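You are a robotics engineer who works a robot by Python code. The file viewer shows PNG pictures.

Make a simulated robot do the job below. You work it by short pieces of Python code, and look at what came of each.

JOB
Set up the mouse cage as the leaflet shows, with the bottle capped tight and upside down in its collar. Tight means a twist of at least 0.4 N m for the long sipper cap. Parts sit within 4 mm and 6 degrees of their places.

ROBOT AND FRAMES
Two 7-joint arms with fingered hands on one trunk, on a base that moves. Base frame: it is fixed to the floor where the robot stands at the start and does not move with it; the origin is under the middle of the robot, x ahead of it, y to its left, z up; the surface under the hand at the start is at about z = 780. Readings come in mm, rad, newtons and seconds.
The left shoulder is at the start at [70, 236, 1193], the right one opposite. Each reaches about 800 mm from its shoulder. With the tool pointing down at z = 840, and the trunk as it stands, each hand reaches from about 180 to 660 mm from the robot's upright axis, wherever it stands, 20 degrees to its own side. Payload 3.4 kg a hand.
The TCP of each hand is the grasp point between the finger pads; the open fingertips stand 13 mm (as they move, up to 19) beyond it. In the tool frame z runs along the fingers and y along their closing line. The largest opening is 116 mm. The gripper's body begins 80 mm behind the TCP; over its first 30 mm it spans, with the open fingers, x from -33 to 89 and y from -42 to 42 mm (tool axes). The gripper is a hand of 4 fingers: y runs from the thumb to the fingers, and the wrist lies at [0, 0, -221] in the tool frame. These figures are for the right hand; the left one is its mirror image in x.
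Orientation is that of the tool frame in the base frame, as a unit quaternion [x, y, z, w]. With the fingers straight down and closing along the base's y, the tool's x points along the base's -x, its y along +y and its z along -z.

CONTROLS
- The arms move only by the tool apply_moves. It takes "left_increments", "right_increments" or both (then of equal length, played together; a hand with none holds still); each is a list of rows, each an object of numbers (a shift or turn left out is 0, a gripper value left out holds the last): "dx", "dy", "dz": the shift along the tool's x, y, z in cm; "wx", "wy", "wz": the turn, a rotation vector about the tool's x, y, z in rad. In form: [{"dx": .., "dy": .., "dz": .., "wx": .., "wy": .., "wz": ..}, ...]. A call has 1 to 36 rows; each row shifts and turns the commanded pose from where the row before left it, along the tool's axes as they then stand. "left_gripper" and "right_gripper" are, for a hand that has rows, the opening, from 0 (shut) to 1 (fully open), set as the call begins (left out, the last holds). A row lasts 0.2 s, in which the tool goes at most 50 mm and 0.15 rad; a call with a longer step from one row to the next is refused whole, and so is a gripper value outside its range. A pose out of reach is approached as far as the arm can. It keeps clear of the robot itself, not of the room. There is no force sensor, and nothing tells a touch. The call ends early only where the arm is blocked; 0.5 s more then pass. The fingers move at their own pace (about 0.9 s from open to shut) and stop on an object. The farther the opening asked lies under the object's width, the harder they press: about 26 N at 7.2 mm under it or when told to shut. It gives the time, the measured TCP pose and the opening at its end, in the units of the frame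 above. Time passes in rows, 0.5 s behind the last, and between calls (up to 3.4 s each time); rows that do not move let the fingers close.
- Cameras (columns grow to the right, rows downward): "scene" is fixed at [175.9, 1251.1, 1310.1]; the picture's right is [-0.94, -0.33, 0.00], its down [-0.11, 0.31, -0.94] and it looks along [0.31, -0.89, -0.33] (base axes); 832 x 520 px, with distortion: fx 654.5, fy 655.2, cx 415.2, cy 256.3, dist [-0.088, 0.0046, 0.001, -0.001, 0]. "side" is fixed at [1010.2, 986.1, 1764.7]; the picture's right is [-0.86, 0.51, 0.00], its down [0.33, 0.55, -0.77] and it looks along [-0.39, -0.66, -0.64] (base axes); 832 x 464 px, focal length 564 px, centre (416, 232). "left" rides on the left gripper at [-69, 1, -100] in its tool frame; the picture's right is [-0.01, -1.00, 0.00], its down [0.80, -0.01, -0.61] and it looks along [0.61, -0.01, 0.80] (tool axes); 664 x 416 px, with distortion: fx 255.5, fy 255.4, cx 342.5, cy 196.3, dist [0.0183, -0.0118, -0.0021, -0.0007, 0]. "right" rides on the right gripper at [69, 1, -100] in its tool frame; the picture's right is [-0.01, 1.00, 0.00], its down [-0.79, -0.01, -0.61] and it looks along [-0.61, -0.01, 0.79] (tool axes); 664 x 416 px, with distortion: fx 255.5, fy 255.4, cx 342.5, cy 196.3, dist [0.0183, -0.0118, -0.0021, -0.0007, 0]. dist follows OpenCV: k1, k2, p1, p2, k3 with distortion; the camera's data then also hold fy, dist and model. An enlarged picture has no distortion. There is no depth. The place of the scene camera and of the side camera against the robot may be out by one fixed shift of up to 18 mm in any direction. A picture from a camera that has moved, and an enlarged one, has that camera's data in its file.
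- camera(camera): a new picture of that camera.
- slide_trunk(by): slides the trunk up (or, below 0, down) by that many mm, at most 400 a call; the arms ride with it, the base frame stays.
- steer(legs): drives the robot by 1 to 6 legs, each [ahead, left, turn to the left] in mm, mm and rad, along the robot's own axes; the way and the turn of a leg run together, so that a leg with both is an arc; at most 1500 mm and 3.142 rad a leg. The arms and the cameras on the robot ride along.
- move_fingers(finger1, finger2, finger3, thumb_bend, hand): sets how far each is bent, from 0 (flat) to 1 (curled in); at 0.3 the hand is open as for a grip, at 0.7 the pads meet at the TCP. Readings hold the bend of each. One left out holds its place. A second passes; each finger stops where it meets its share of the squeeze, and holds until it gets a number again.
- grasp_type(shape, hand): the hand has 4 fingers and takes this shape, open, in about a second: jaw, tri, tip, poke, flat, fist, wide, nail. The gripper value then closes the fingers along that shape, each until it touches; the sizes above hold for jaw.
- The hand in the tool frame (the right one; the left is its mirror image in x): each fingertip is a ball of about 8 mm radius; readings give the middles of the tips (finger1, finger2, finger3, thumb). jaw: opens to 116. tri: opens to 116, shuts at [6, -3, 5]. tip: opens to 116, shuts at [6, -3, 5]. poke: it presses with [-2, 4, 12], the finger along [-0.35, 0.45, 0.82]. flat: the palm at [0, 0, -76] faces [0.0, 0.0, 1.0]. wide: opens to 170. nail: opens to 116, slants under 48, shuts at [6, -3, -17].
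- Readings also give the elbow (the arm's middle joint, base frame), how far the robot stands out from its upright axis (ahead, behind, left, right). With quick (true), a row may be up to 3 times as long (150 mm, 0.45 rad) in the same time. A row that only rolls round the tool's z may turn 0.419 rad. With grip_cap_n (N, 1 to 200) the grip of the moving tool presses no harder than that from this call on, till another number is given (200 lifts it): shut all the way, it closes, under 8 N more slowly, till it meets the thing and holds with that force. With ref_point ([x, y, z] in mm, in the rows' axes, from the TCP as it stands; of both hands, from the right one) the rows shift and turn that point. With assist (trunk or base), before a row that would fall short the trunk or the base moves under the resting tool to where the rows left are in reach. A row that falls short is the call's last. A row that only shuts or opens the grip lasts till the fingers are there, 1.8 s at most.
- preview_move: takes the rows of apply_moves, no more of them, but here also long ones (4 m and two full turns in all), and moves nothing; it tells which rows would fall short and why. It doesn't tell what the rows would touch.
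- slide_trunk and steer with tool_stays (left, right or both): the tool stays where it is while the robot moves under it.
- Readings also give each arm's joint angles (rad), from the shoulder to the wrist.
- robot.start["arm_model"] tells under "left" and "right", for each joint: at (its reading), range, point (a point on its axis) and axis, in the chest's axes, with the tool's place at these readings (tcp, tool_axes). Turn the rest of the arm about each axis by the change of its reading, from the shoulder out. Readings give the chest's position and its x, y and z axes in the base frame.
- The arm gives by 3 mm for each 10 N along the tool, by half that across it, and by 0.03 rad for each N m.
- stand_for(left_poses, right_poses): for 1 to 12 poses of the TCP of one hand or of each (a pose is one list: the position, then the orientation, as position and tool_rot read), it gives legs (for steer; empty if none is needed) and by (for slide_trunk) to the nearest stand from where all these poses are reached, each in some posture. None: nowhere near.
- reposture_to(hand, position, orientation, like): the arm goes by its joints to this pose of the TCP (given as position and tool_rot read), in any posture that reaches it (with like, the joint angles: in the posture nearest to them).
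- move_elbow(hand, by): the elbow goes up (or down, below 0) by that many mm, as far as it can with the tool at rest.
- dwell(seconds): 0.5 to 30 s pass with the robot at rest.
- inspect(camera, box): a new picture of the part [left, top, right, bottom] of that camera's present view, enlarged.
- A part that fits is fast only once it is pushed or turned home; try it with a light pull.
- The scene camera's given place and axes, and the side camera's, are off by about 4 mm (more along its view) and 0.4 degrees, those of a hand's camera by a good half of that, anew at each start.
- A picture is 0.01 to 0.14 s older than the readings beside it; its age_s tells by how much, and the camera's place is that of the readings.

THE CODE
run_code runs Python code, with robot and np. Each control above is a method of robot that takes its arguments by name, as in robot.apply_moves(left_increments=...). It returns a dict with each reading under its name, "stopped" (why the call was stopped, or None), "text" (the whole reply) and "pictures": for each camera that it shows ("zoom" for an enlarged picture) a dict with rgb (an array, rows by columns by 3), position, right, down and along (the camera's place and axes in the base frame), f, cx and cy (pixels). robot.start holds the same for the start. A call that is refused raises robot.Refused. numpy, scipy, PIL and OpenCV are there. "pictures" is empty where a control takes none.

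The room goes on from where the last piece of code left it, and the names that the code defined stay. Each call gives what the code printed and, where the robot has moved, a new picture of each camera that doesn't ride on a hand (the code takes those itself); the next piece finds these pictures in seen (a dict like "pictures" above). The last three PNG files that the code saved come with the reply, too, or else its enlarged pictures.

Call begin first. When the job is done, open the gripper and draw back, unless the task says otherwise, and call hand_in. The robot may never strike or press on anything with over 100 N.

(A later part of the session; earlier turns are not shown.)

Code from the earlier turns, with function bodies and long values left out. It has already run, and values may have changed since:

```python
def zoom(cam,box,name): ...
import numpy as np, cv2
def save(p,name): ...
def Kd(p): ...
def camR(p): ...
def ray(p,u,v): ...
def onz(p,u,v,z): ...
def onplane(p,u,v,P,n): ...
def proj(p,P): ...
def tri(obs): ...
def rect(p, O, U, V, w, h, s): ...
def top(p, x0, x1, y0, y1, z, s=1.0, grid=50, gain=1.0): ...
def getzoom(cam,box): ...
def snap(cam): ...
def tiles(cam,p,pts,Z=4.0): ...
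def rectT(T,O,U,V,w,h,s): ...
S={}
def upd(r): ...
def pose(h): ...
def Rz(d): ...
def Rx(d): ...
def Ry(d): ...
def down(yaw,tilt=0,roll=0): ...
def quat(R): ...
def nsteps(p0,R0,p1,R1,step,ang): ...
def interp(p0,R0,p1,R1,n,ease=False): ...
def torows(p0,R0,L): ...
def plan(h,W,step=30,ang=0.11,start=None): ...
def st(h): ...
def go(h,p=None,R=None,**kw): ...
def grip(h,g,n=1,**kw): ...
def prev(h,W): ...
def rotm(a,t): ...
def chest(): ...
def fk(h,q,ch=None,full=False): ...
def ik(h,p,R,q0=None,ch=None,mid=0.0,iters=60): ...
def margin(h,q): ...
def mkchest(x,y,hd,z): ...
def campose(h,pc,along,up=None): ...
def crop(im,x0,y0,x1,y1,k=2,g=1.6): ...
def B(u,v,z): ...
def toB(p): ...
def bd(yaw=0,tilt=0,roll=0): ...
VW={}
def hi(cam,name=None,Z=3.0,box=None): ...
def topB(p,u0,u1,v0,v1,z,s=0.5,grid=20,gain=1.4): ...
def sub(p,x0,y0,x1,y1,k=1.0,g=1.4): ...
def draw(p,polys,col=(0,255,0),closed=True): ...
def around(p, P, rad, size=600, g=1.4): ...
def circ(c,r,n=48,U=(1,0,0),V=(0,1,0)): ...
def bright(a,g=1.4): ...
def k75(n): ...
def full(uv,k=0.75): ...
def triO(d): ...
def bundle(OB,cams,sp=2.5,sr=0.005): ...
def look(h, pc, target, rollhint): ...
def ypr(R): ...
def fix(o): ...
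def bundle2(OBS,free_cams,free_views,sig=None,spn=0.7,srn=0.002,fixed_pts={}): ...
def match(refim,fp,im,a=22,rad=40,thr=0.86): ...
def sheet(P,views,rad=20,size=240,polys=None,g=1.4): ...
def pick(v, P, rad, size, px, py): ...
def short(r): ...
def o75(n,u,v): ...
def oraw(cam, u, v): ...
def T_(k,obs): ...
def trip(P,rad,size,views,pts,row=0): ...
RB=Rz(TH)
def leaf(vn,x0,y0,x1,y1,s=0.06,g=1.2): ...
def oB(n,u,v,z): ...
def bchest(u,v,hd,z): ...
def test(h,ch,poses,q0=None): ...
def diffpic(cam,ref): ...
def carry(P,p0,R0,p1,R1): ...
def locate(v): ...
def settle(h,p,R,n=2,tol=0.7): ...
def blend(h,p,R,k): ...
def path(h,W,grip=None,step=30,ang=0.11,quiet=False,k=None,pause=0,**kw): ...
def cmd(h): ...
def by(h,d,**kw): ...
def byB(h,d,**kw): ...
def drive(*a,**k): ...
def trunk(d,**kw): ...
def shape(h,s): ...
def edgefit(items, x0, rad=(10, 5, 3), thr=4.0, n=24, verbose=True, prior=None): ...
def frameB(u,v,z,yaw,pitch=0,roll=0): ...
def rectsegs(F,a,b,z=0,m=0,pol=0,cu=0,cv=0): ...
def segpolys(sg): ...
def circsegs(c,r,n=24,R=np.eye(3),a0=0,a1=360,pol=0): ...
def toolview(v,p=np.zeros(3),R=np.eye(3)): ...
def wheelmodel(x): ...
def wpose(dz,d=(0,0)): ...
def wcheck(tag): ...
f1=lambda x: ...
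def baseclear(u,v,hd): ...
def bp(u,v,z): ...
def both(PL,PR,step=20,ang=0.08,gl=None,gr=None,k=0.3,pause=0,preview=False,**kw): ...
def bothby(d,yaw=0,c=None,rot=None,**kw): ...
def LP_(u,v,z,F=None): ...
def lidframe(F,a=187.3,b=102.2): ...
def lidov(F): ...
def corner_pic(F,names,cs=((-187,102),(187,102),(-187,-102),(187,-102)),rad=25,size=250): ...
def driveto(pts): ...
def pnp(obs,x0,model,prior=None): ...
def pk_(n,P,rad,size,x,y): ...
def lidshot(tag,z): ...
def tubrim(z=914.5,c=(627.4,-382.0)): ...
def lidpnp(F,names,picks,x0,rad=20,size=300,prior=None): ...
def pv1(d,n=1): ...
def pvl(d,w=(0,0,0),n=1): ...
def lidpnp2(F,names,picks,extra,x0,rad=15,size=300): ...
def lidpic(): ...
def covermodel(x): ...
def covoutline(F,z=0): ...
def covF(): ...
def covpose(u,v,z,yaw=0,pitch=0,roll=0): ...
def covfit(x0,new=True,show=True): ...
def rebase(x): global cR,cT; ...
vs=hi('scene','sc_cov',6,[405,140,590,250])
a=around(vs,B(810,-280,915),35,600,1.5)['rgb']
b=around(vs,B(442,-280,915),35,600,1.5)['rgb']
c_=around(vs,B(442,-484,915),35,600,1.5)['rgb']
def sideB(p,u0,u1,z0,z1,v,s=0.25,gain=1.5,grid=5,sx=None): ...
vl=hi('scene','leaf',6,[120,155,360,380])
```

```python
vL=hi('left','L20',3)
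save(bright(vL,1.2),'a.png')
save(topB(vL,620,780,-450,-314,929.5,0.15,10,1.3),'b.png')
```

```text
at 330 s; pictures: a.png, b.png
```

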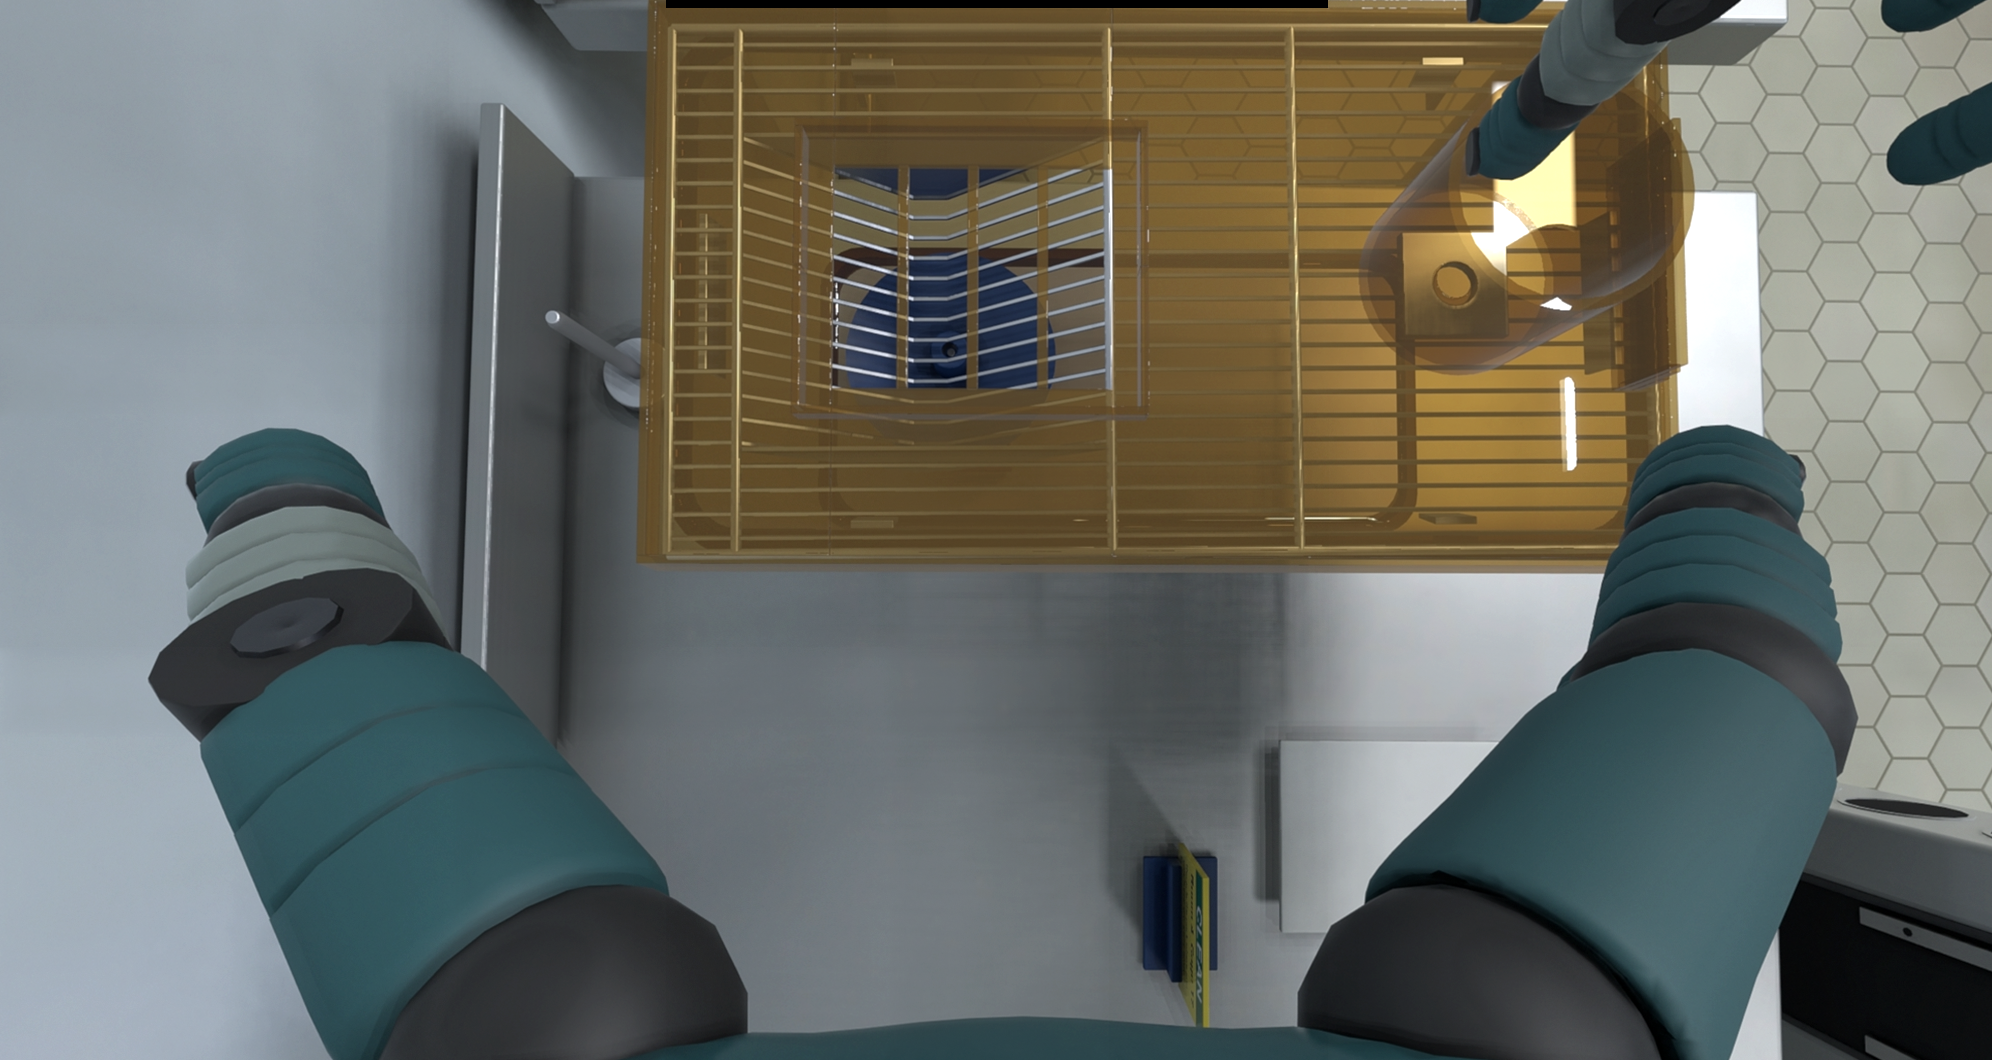

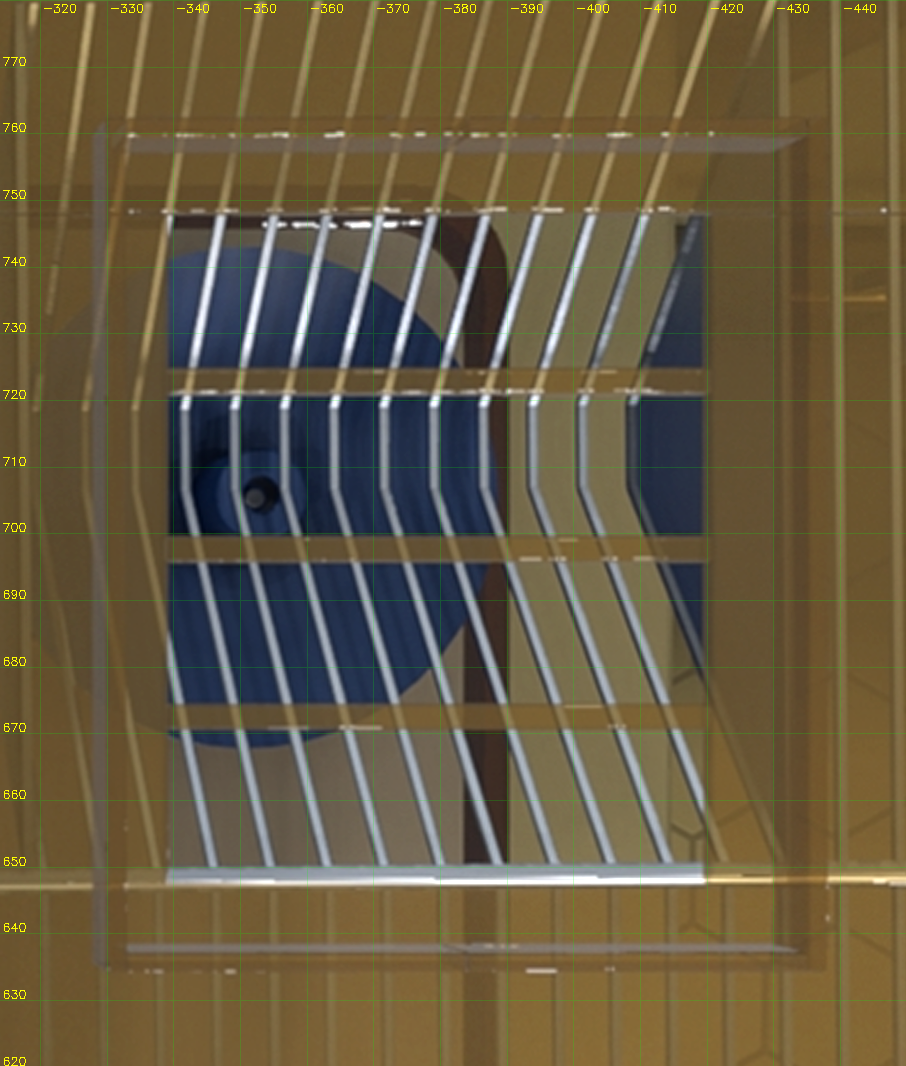

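```python
print(toB(vL['position']))
save(sideB(vs,620,780,915,945,-328,0.1,1.6,5),'a.png')
save(np.hstack([topB(vL,400,660,-220,-40,794,0.25,10,1.0)]),'b.png')
vf=hi('scene','sc_fil',6,[440,225,560,280])
save(bright(vf,1.2),'c.png')
```

```text
[ 679.44 -257.19 1201.13]
at 330 s; pictures: a.png, b.png, c.png
```

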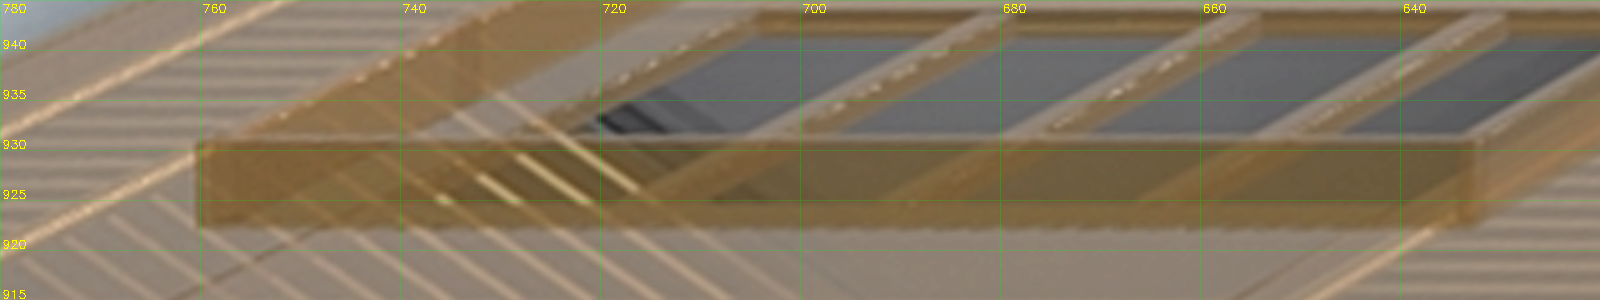

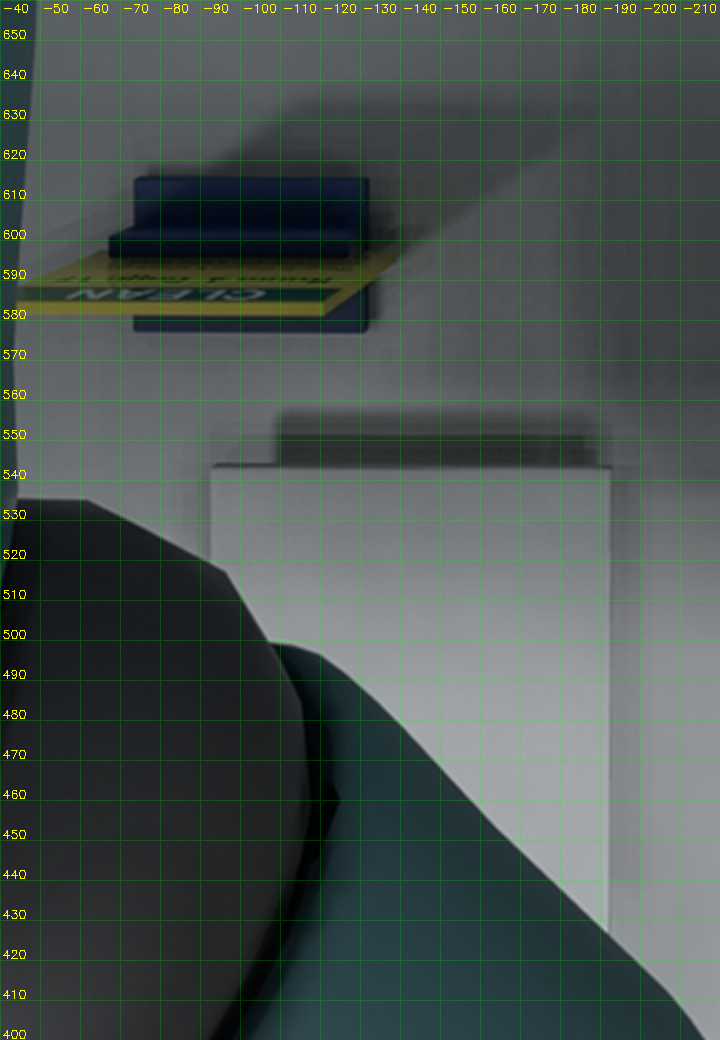

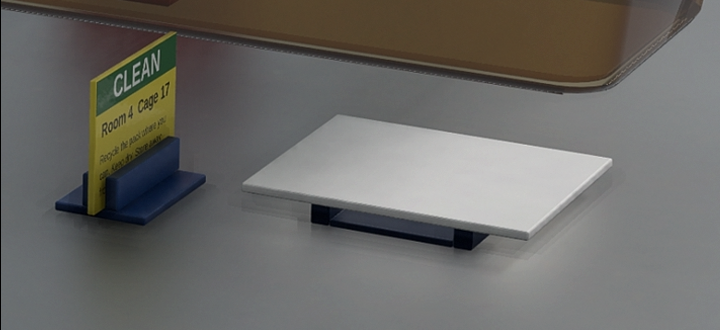

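```python
save(sideB(vf,410,555,775,805,-93,0.1,1.3,5),'a.png')
print(S['left_joint angles'],S['right_joint angles'],toB(S['left_elbow']) if 'left_elbow' in S else [k for k in S.keys()])
ch=chest()
for nm,p,R in [('fil',B(483,-143,797),bd(0)),('filup',B(483,-143,1000),bd(0)),('rec',B(696,-382,945),bd(0)),('rec2',B(696,-382,1030),bd(0))]:
    q,e,a=ik('right',p,R,mid=0.05);print(nm,q,round(e,1),round(a,1))
```

```text
[1.251, -0.267, -1.169, 0.845, -1.737, 1.119, -2.201] [1.773, 1.682, -1.899, 2.278, -1.684, 1.473, 0.604] [ 493.75  120.16 1227.  ]
fil [ 0.62  0.71 -1.48  1.9  -2.44  1.32  2.84] 0.0 0.0
filup [ 0.83  0.8  -1.17  2.37 -2.04  1.8   2.98] 0.0 0.0
rec [ 1.41  0.98 -1.76  1.37 -1.6   1.25  1.97] 0.0 0.0
rec2 [ 1.6   1.04 -1.75  1.46 -1.54  1.42  1.99] 0.0 0.0
at 330 s; pictures: a.png
```

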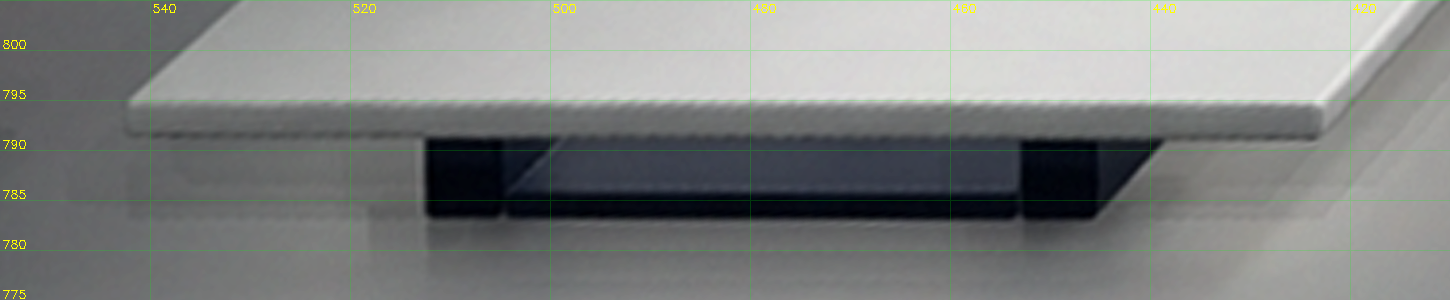

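```python
path('left',[(B(640,-100,1090),bd(-90,-35)),(B(540,200,1060),bd(-60,-20))],step=38,ang=0.115)
path('right',[(B(500,-384,1040),bd(60)),(B(470,-200,1030),bd(0)),(B(456,-143,900),bd(0))],step=35,ang=0.115,grip=1.0)
vR=hi('right','R40',3)
save(bright(vR,1.2),'a.png')
```

```text
left B [ 539.99  200.43 1059.8 ] errB [-0.01  0.43 -0.2 ] rot [-0.3   0.02 -0.13] gap 166.9 q [ 0.87  1.49 -0.97  2.41 -1.63  1.19 -1.73] cz 1297.0
  >> right hand out of reach, approached as far as the arm can: row 13 (row 13: joint 4 at its end (1 is at the shoulder); short by 10.0 mm and 0.052 rad)
right B [ 478.53 -236.98 1032.1 ] errB [ 22.53 -93.98 132.1 ] rot [ 0.08  0.47 12.37] gap 115.8 q [ 1.75  1.28 -1.95  2.51 -1.7   1.41  2.58] cz 1299.8
at 338 s; pictures: scene, side, a.png
```

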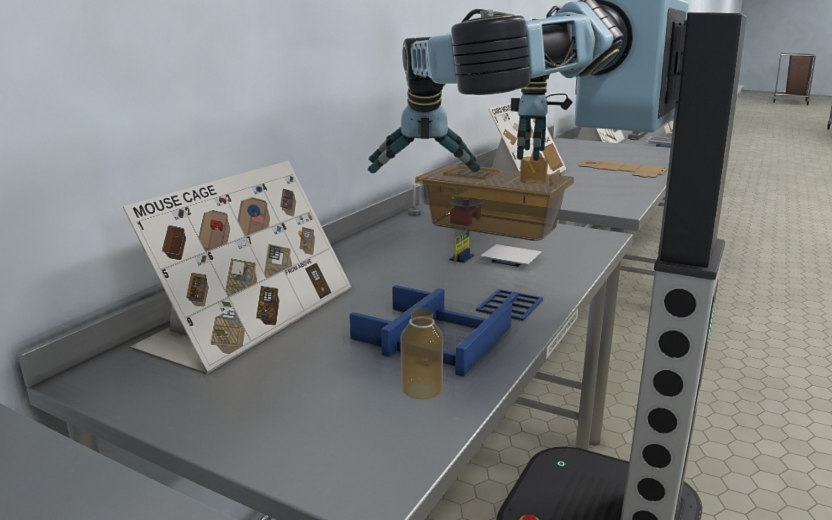

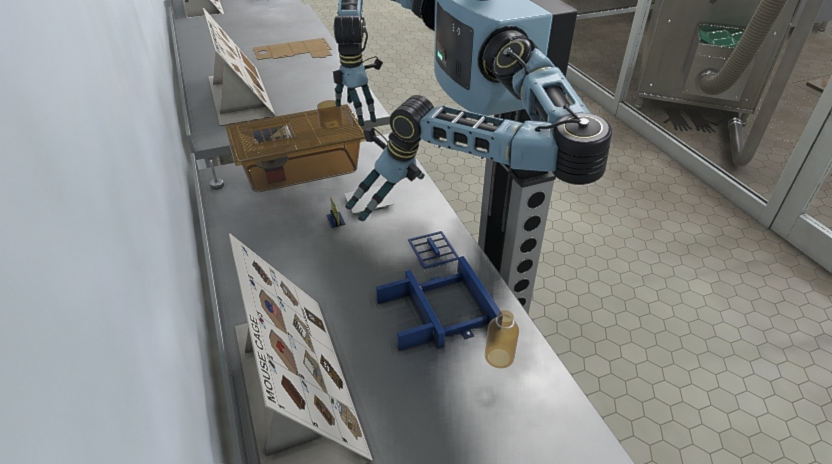

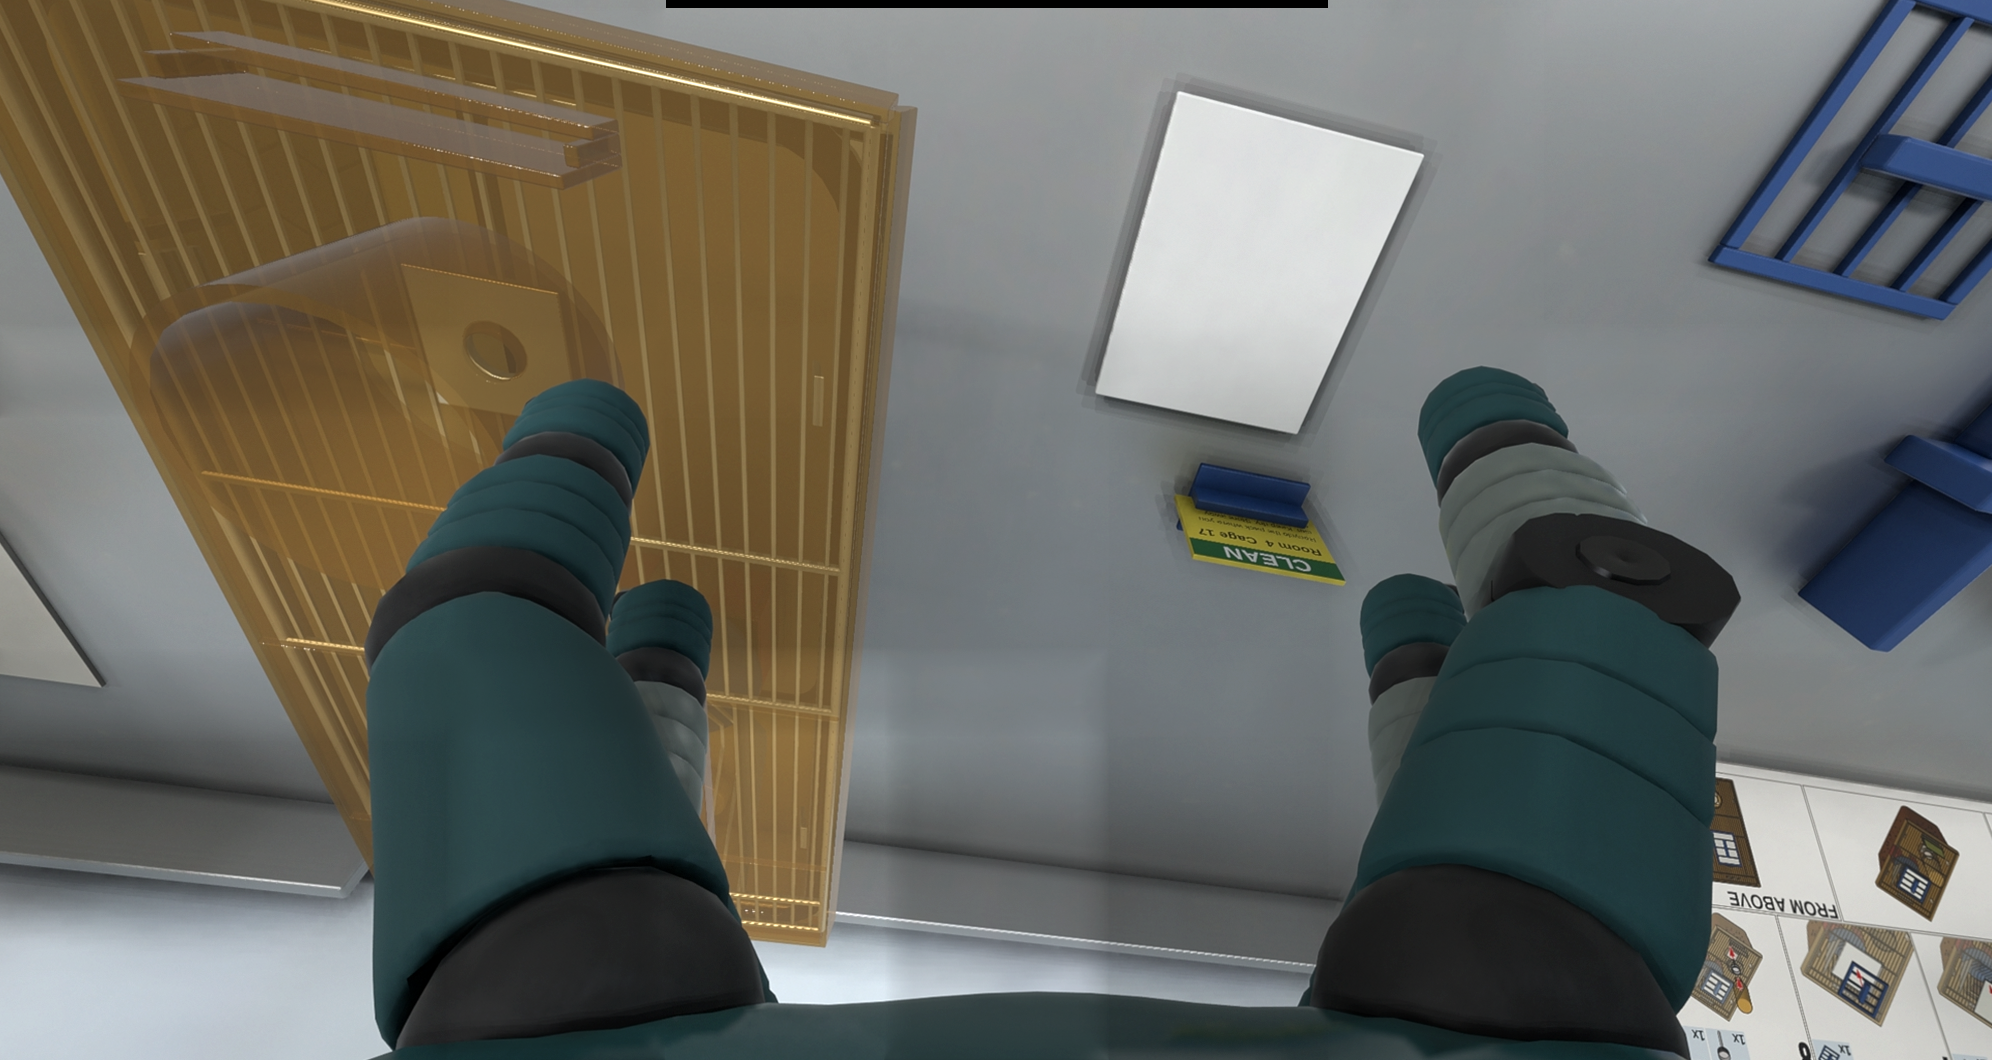

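```python
W=[(B(490,-165,1000),bd(5)),(B(456,-143,880),bd(0))]
prev('right',W)
path('right',W,step=30,ang=0.1)
vR=hi('right','R41',3)
save(bright(vR,1.0),'a.png')
def filfn(x,m=8):
    F=frameB(x[0],x[1],x[2],x[3]); return rectsegs(F,x[4],x[5],0,m,0)
xf=edgefit([(vR,filfn)],[482.5,-142.6,794.6,0,60,50],rad=(12,5,3),prior=[10,10,0.1,5,2,2])
save(draw(sub(vR,500,0,1600,700,1.3,1.0),segpolys(filfn(xf,0))),'b.png')
```

```text
every row is in reach
right fingertips at the last pose, as now bent (base frame): [[420.0, -146.0, 874.0], [457.0, -152.0, 875.0], [436.0, -282.0, 874.0], [400.0, -276.0, 874.0]]
right B [ 457.14 -143.38  879.  ] errB [ 1.14 -0.38 -1.  ] rot [ 0.24 -0.1   0.1 ] gap 115.8 q [ 0.78  0.84 -1.54  2.23 -2.33  1.46  3.  ] cz 1295.7
fit [ 483.76 -142.34  794.6    -0.28   60.34   50.07] n [96] med 0.03427614879933209
at 341 s; pictures: scene, side, a.png, b.png
```

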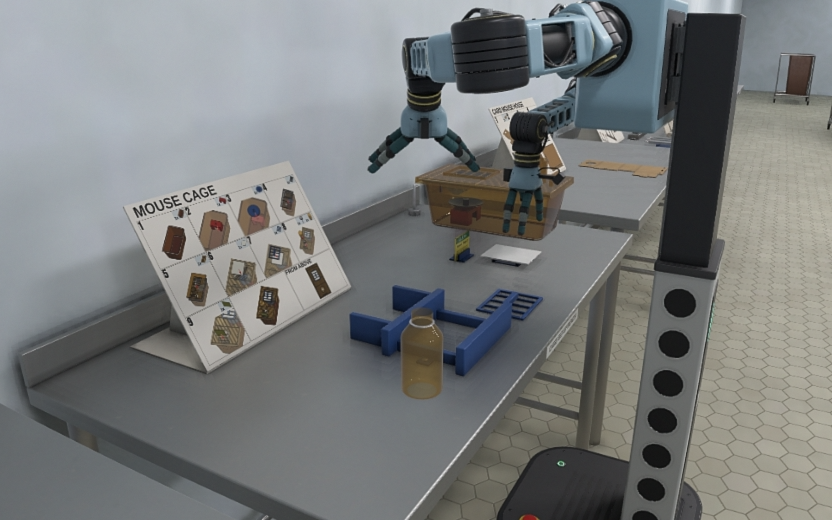

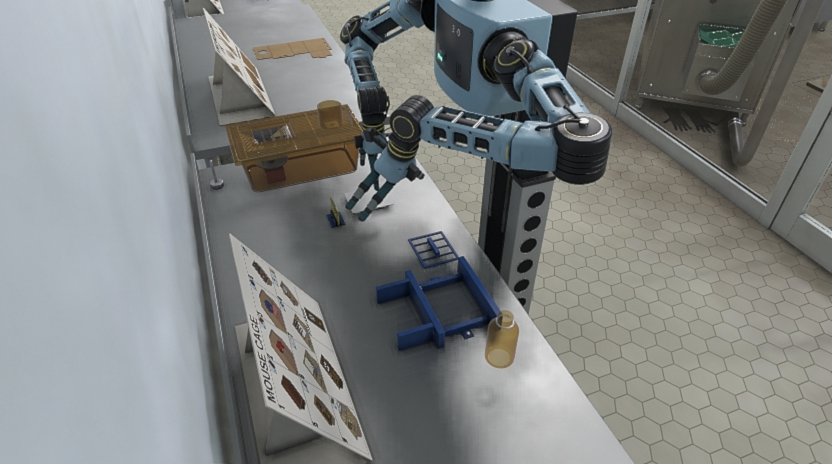

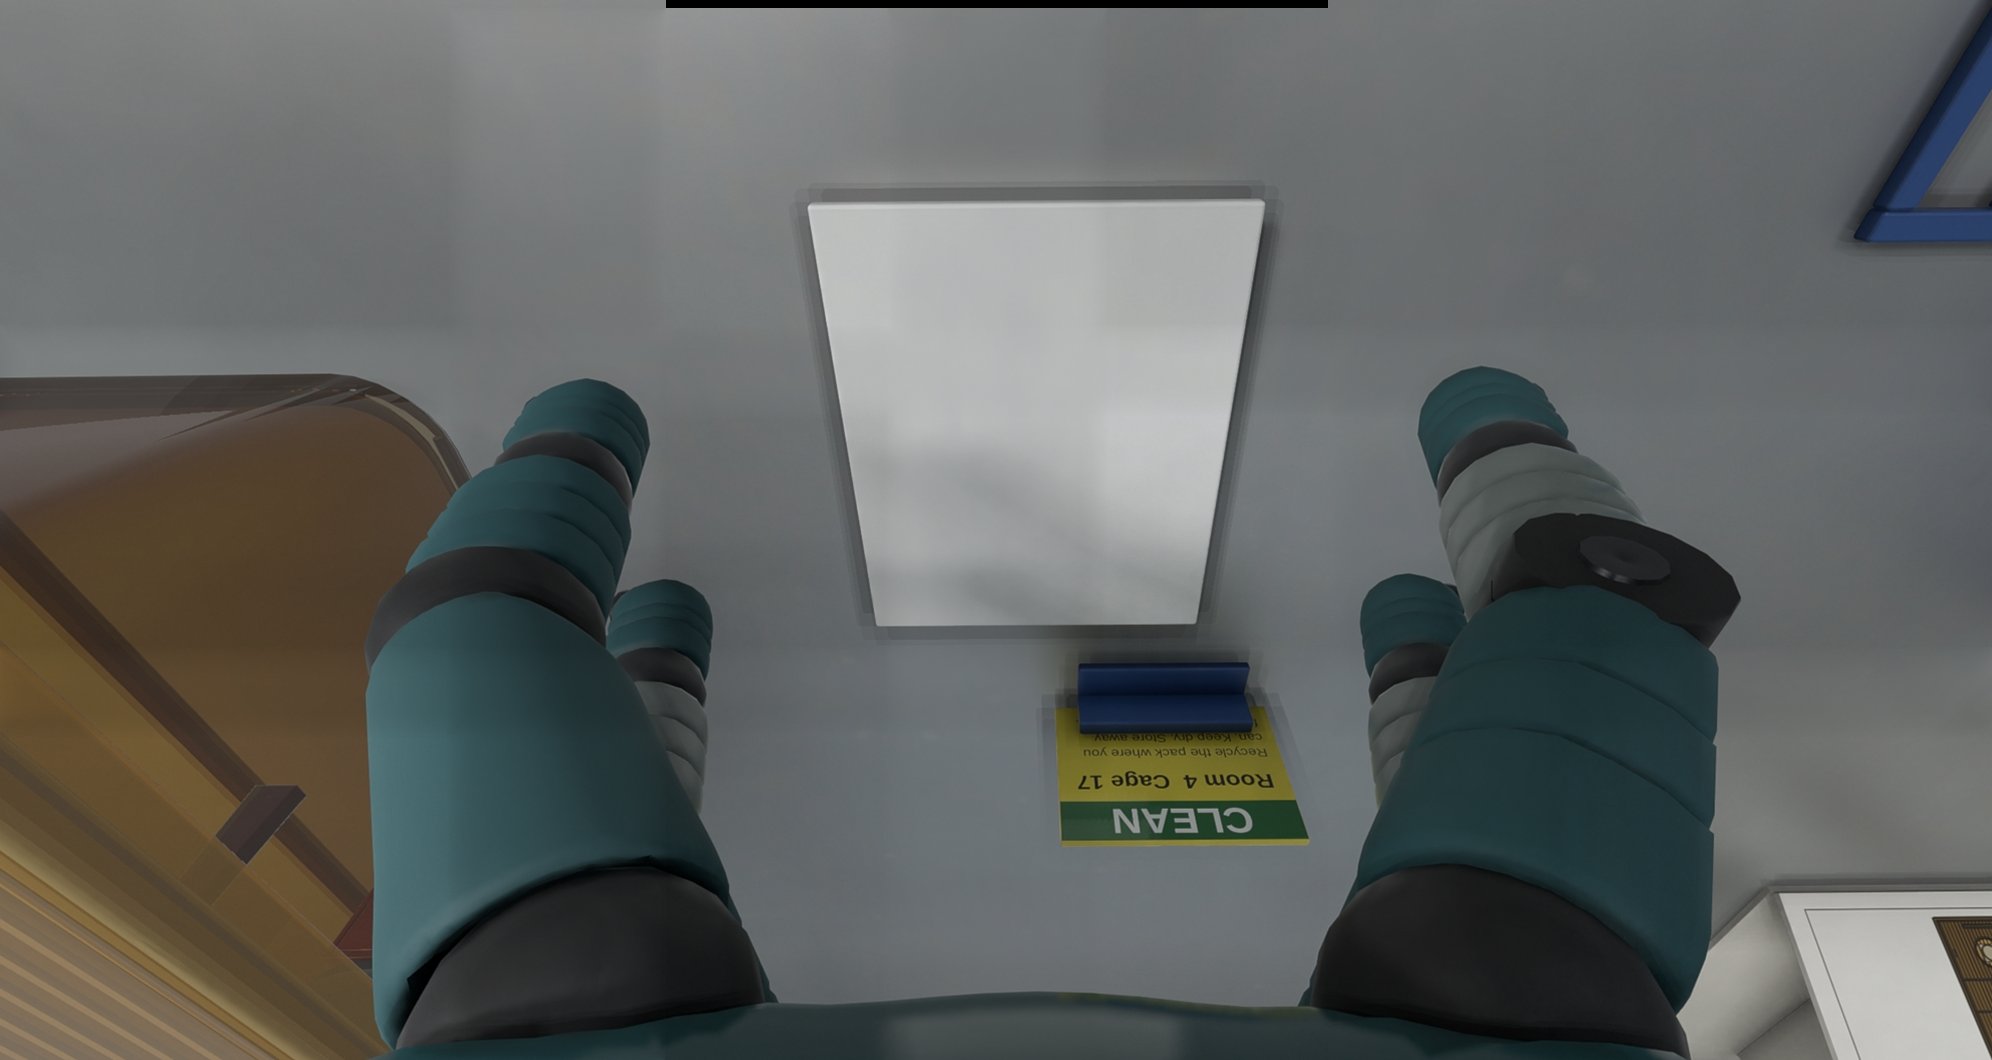

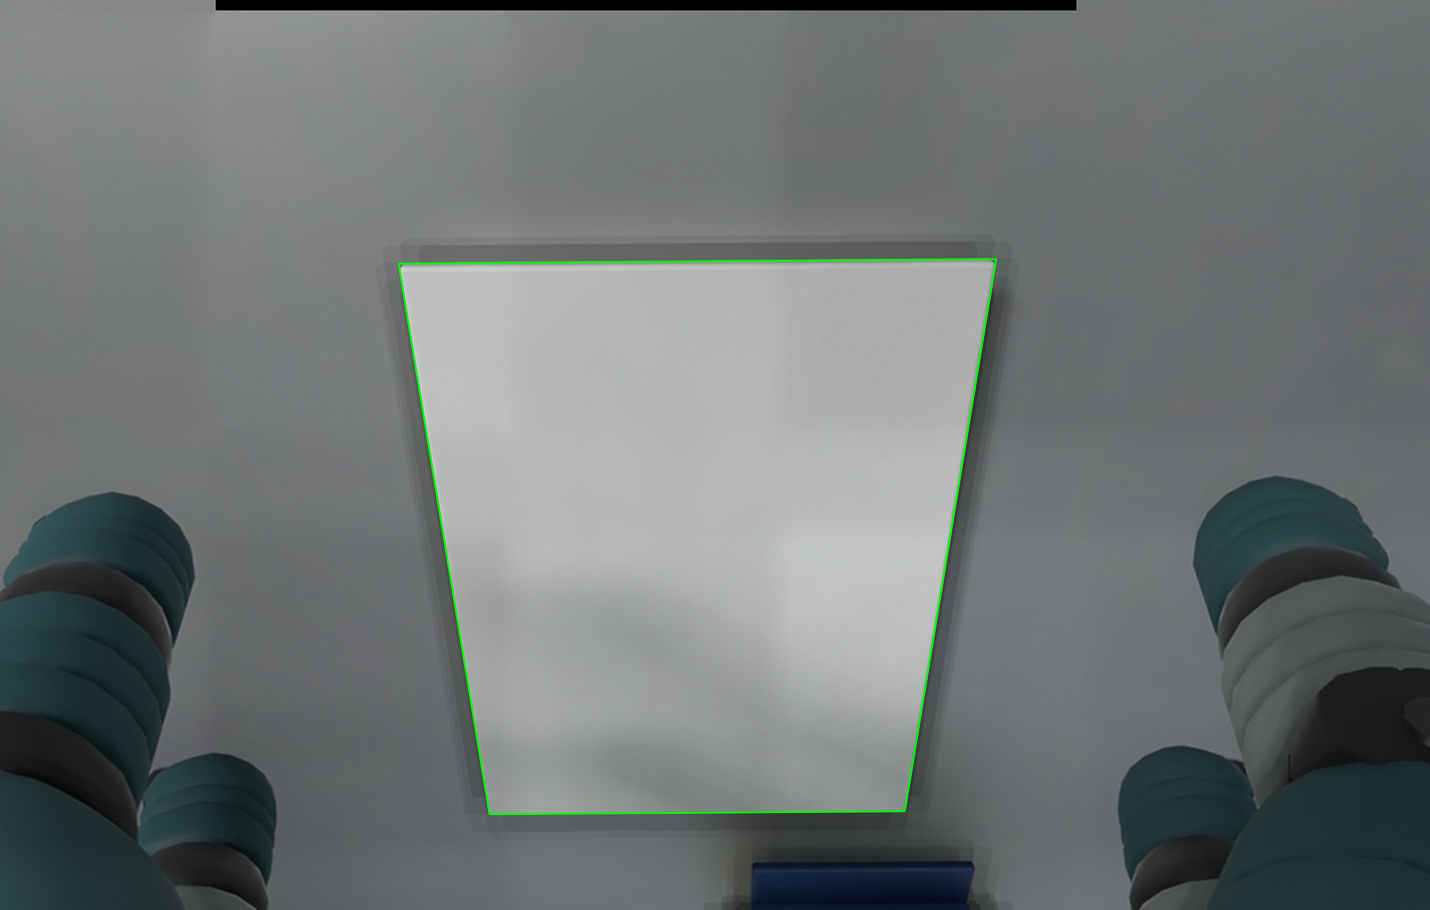

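```python
go('right',B(461,-142.5,820),bd(-0.1),step=15)
go('right',B(461,-142.5,798.6),bd(-0.1),step=6)
print([k for k in S.keys() if k.startswith('right')])
tk=[k for k in S.keys() if k.startswith('right') and 'tip' in k]
for k_ in tk: print(k_,toB(np.array(S[k_])))
vf=hi('scene','sc_fil2',6,[440,200,570,280])
save(np.vstack([sideB(vf,410,555,775,815,-93,0.1,1.3,5)]),'a.png')
vR=hi('right','R42',3)
save(bright(vR,1.0),'b.png')
```

```text
right B [ 459.89 -142.84  818.9 ] errB [-1.11 -0.34 -1.1 ] rot [ 0.11  0.12 -0.37] gap 115.8 q [ 0.7   0.78 -1.58  2.05 -2.42  1.33  2.96] cz 1295.7
right B [ 460.75 -143.11  797.8 ] errB [-0.25 -0.61 -0.8 ] rot [ 0.11  0.12 -0.37] gap 115.8 q [ 0.67  0.75 -1.59  1.98 -2.45  1.29  2.95] cz 1295.7
['right_position', 'right_tool_rot', 'right_finger_gap', 'right_shape', 'right_bend', 'right_fingertips', 'right_joint angles', 'right_elbow', "right joints allow a turn about the tool's z of", 'right hand out of reach, approached as far as the arm can']
right_fingertips [[  7.56  68.85   4.4 ]
 [-29.87  62.28   4.4 ]
 [ -8.37 -68.27   5.2 ]
 [ 28.8  -62.55   5.3 ]]
at 343 s; pictures: scene, side, a.png, b.png
```

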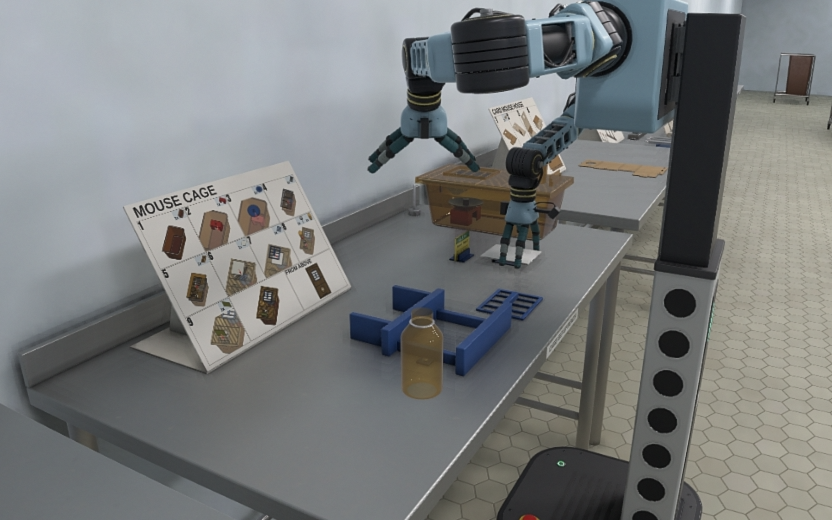

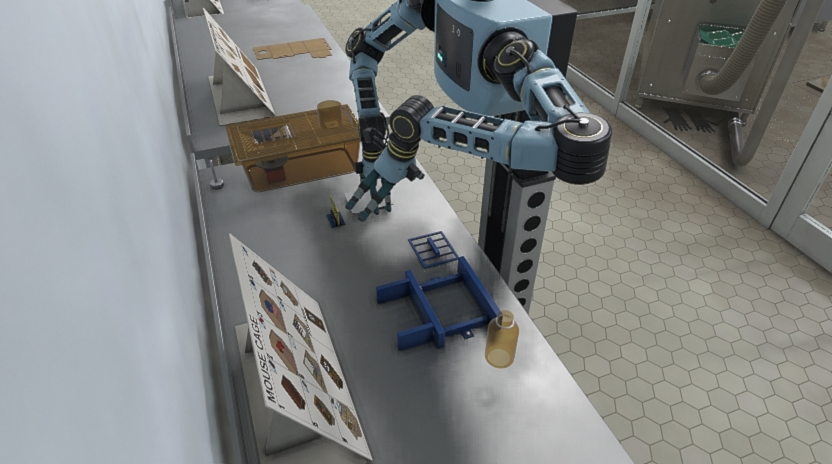

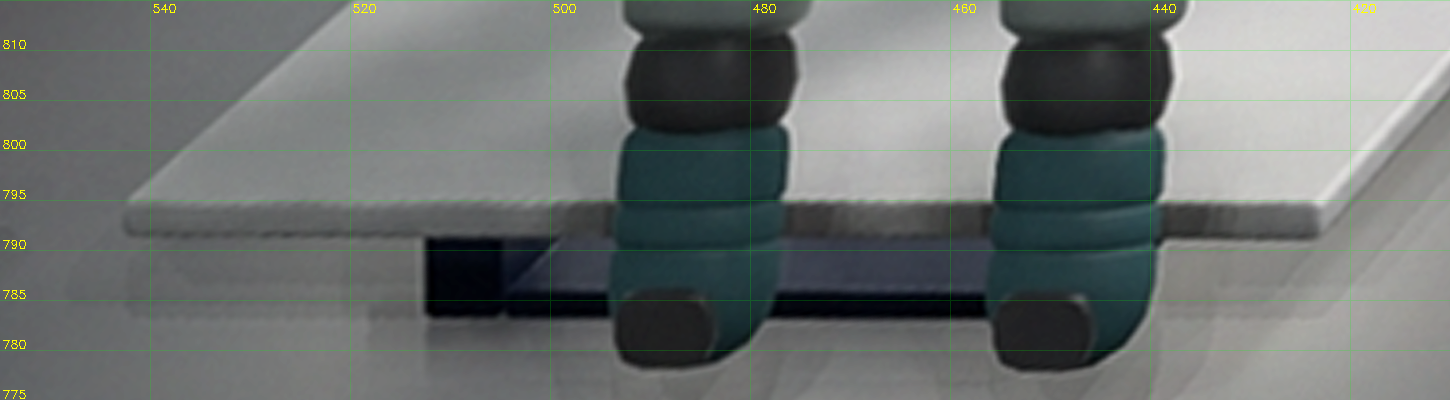

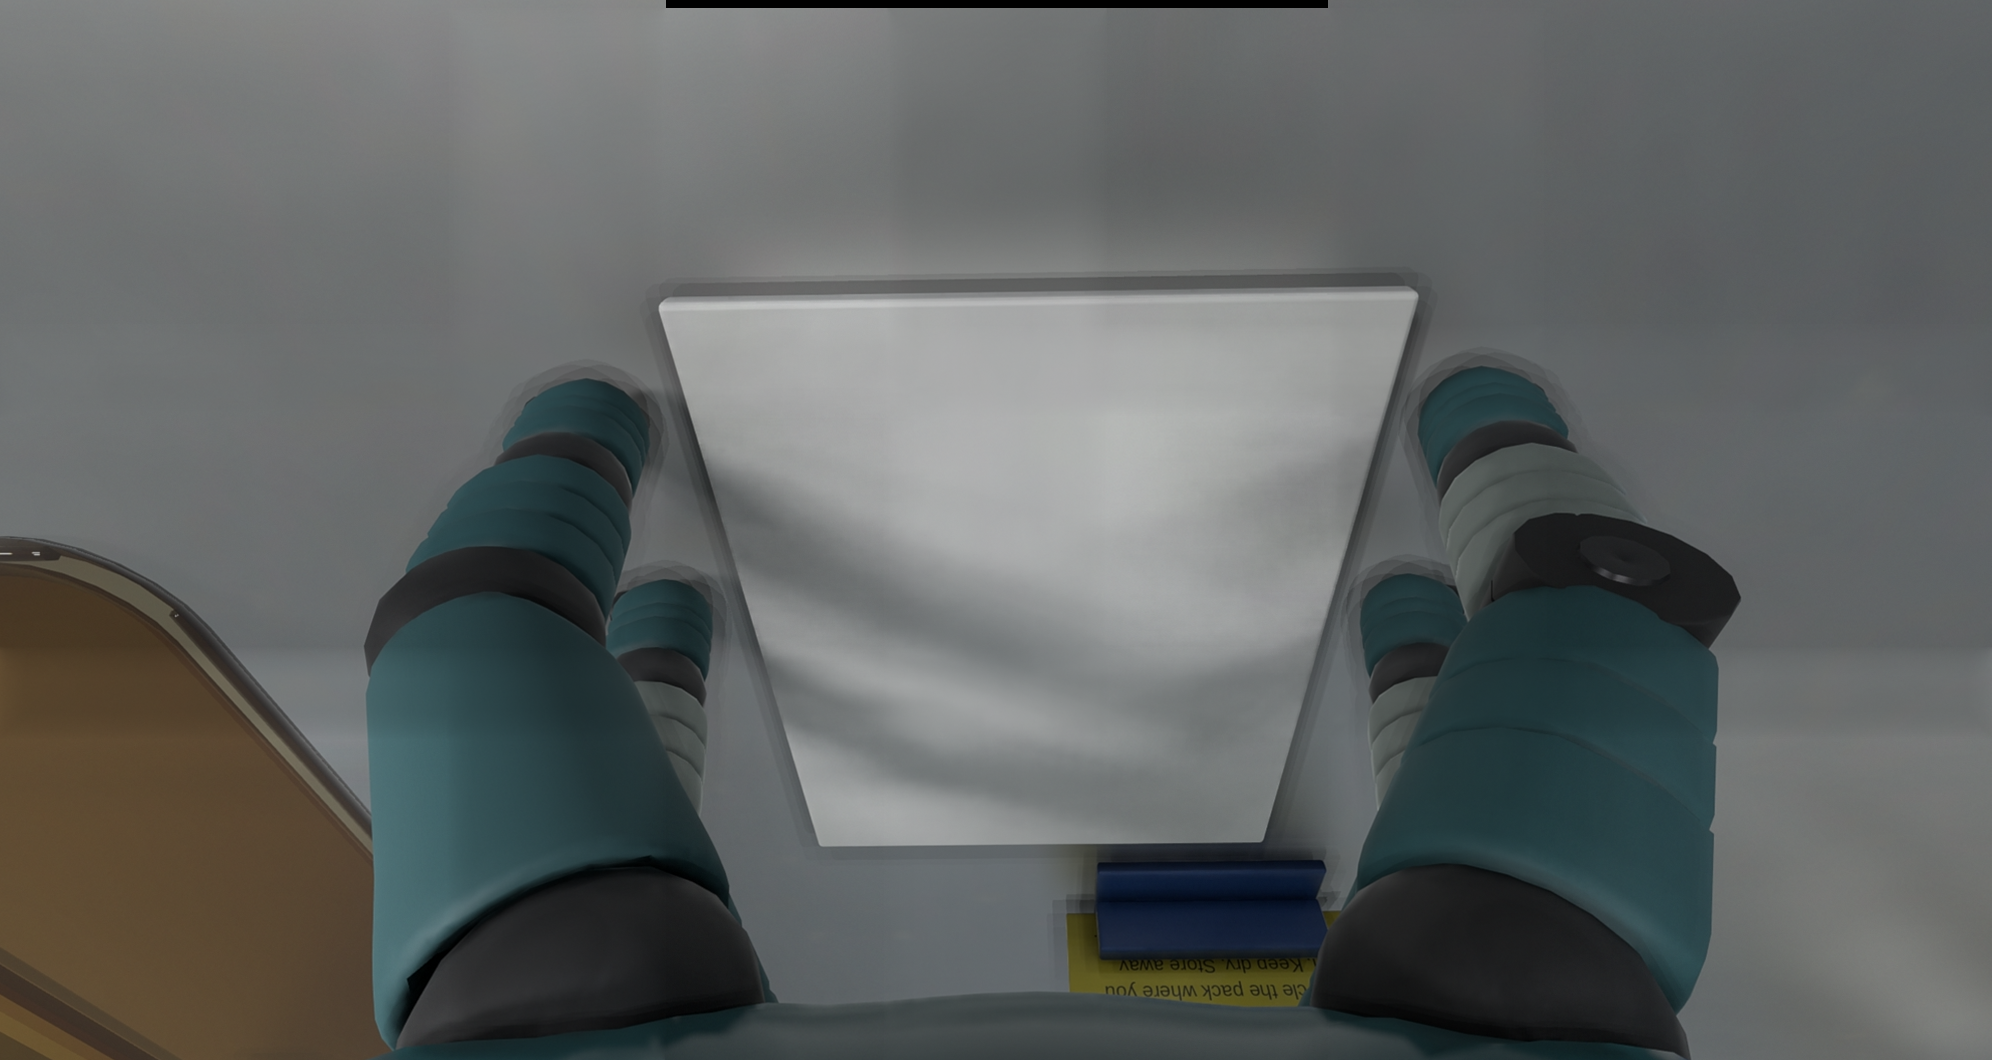

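```python
grip('right',0.78,3,grip_cap_n=6)
print(np.array(S['right_fingertips']))
byB('right',(0,0,20),step=5)
vR=hi('right','R43',3)
save(bright(vR,1.0),'b.png')
vf=hi('scene','sc_fil3',6,[440,200,570,280])
save(np.vstack([sideB(vf,410,555,775,835,-93,0.1,1.3,5)]),'a.png')
```

```text
right p [ 432.5 -213.9  798.1] ypr [-9.52  0.02  0.23] gap 99.7 q [ 0.67  0.75 -1.59  1.98 -2.45  1.29  2.95] bend [0.37, 0.37, 0.37, 0.36] chestz 1295.7
[[ 18.9  55.6   5.9]
 [-18.2  56.3   5.7]
 [-19.5 -56.1   5.1]
 [ 18.  -56.    5.1]]
right B [ 461.4  -144.02  817.5 ] errB [ 0.47 -1.33 -0.86] rot [-0.15 -0.05  0.2 ] gap 99.8 q [ 0.71  0.77 -1.6   2.04 -2.43  1.33  2.96] cz 1295.9
at 346 s; pictures: scene, side, b.png, a.png
```

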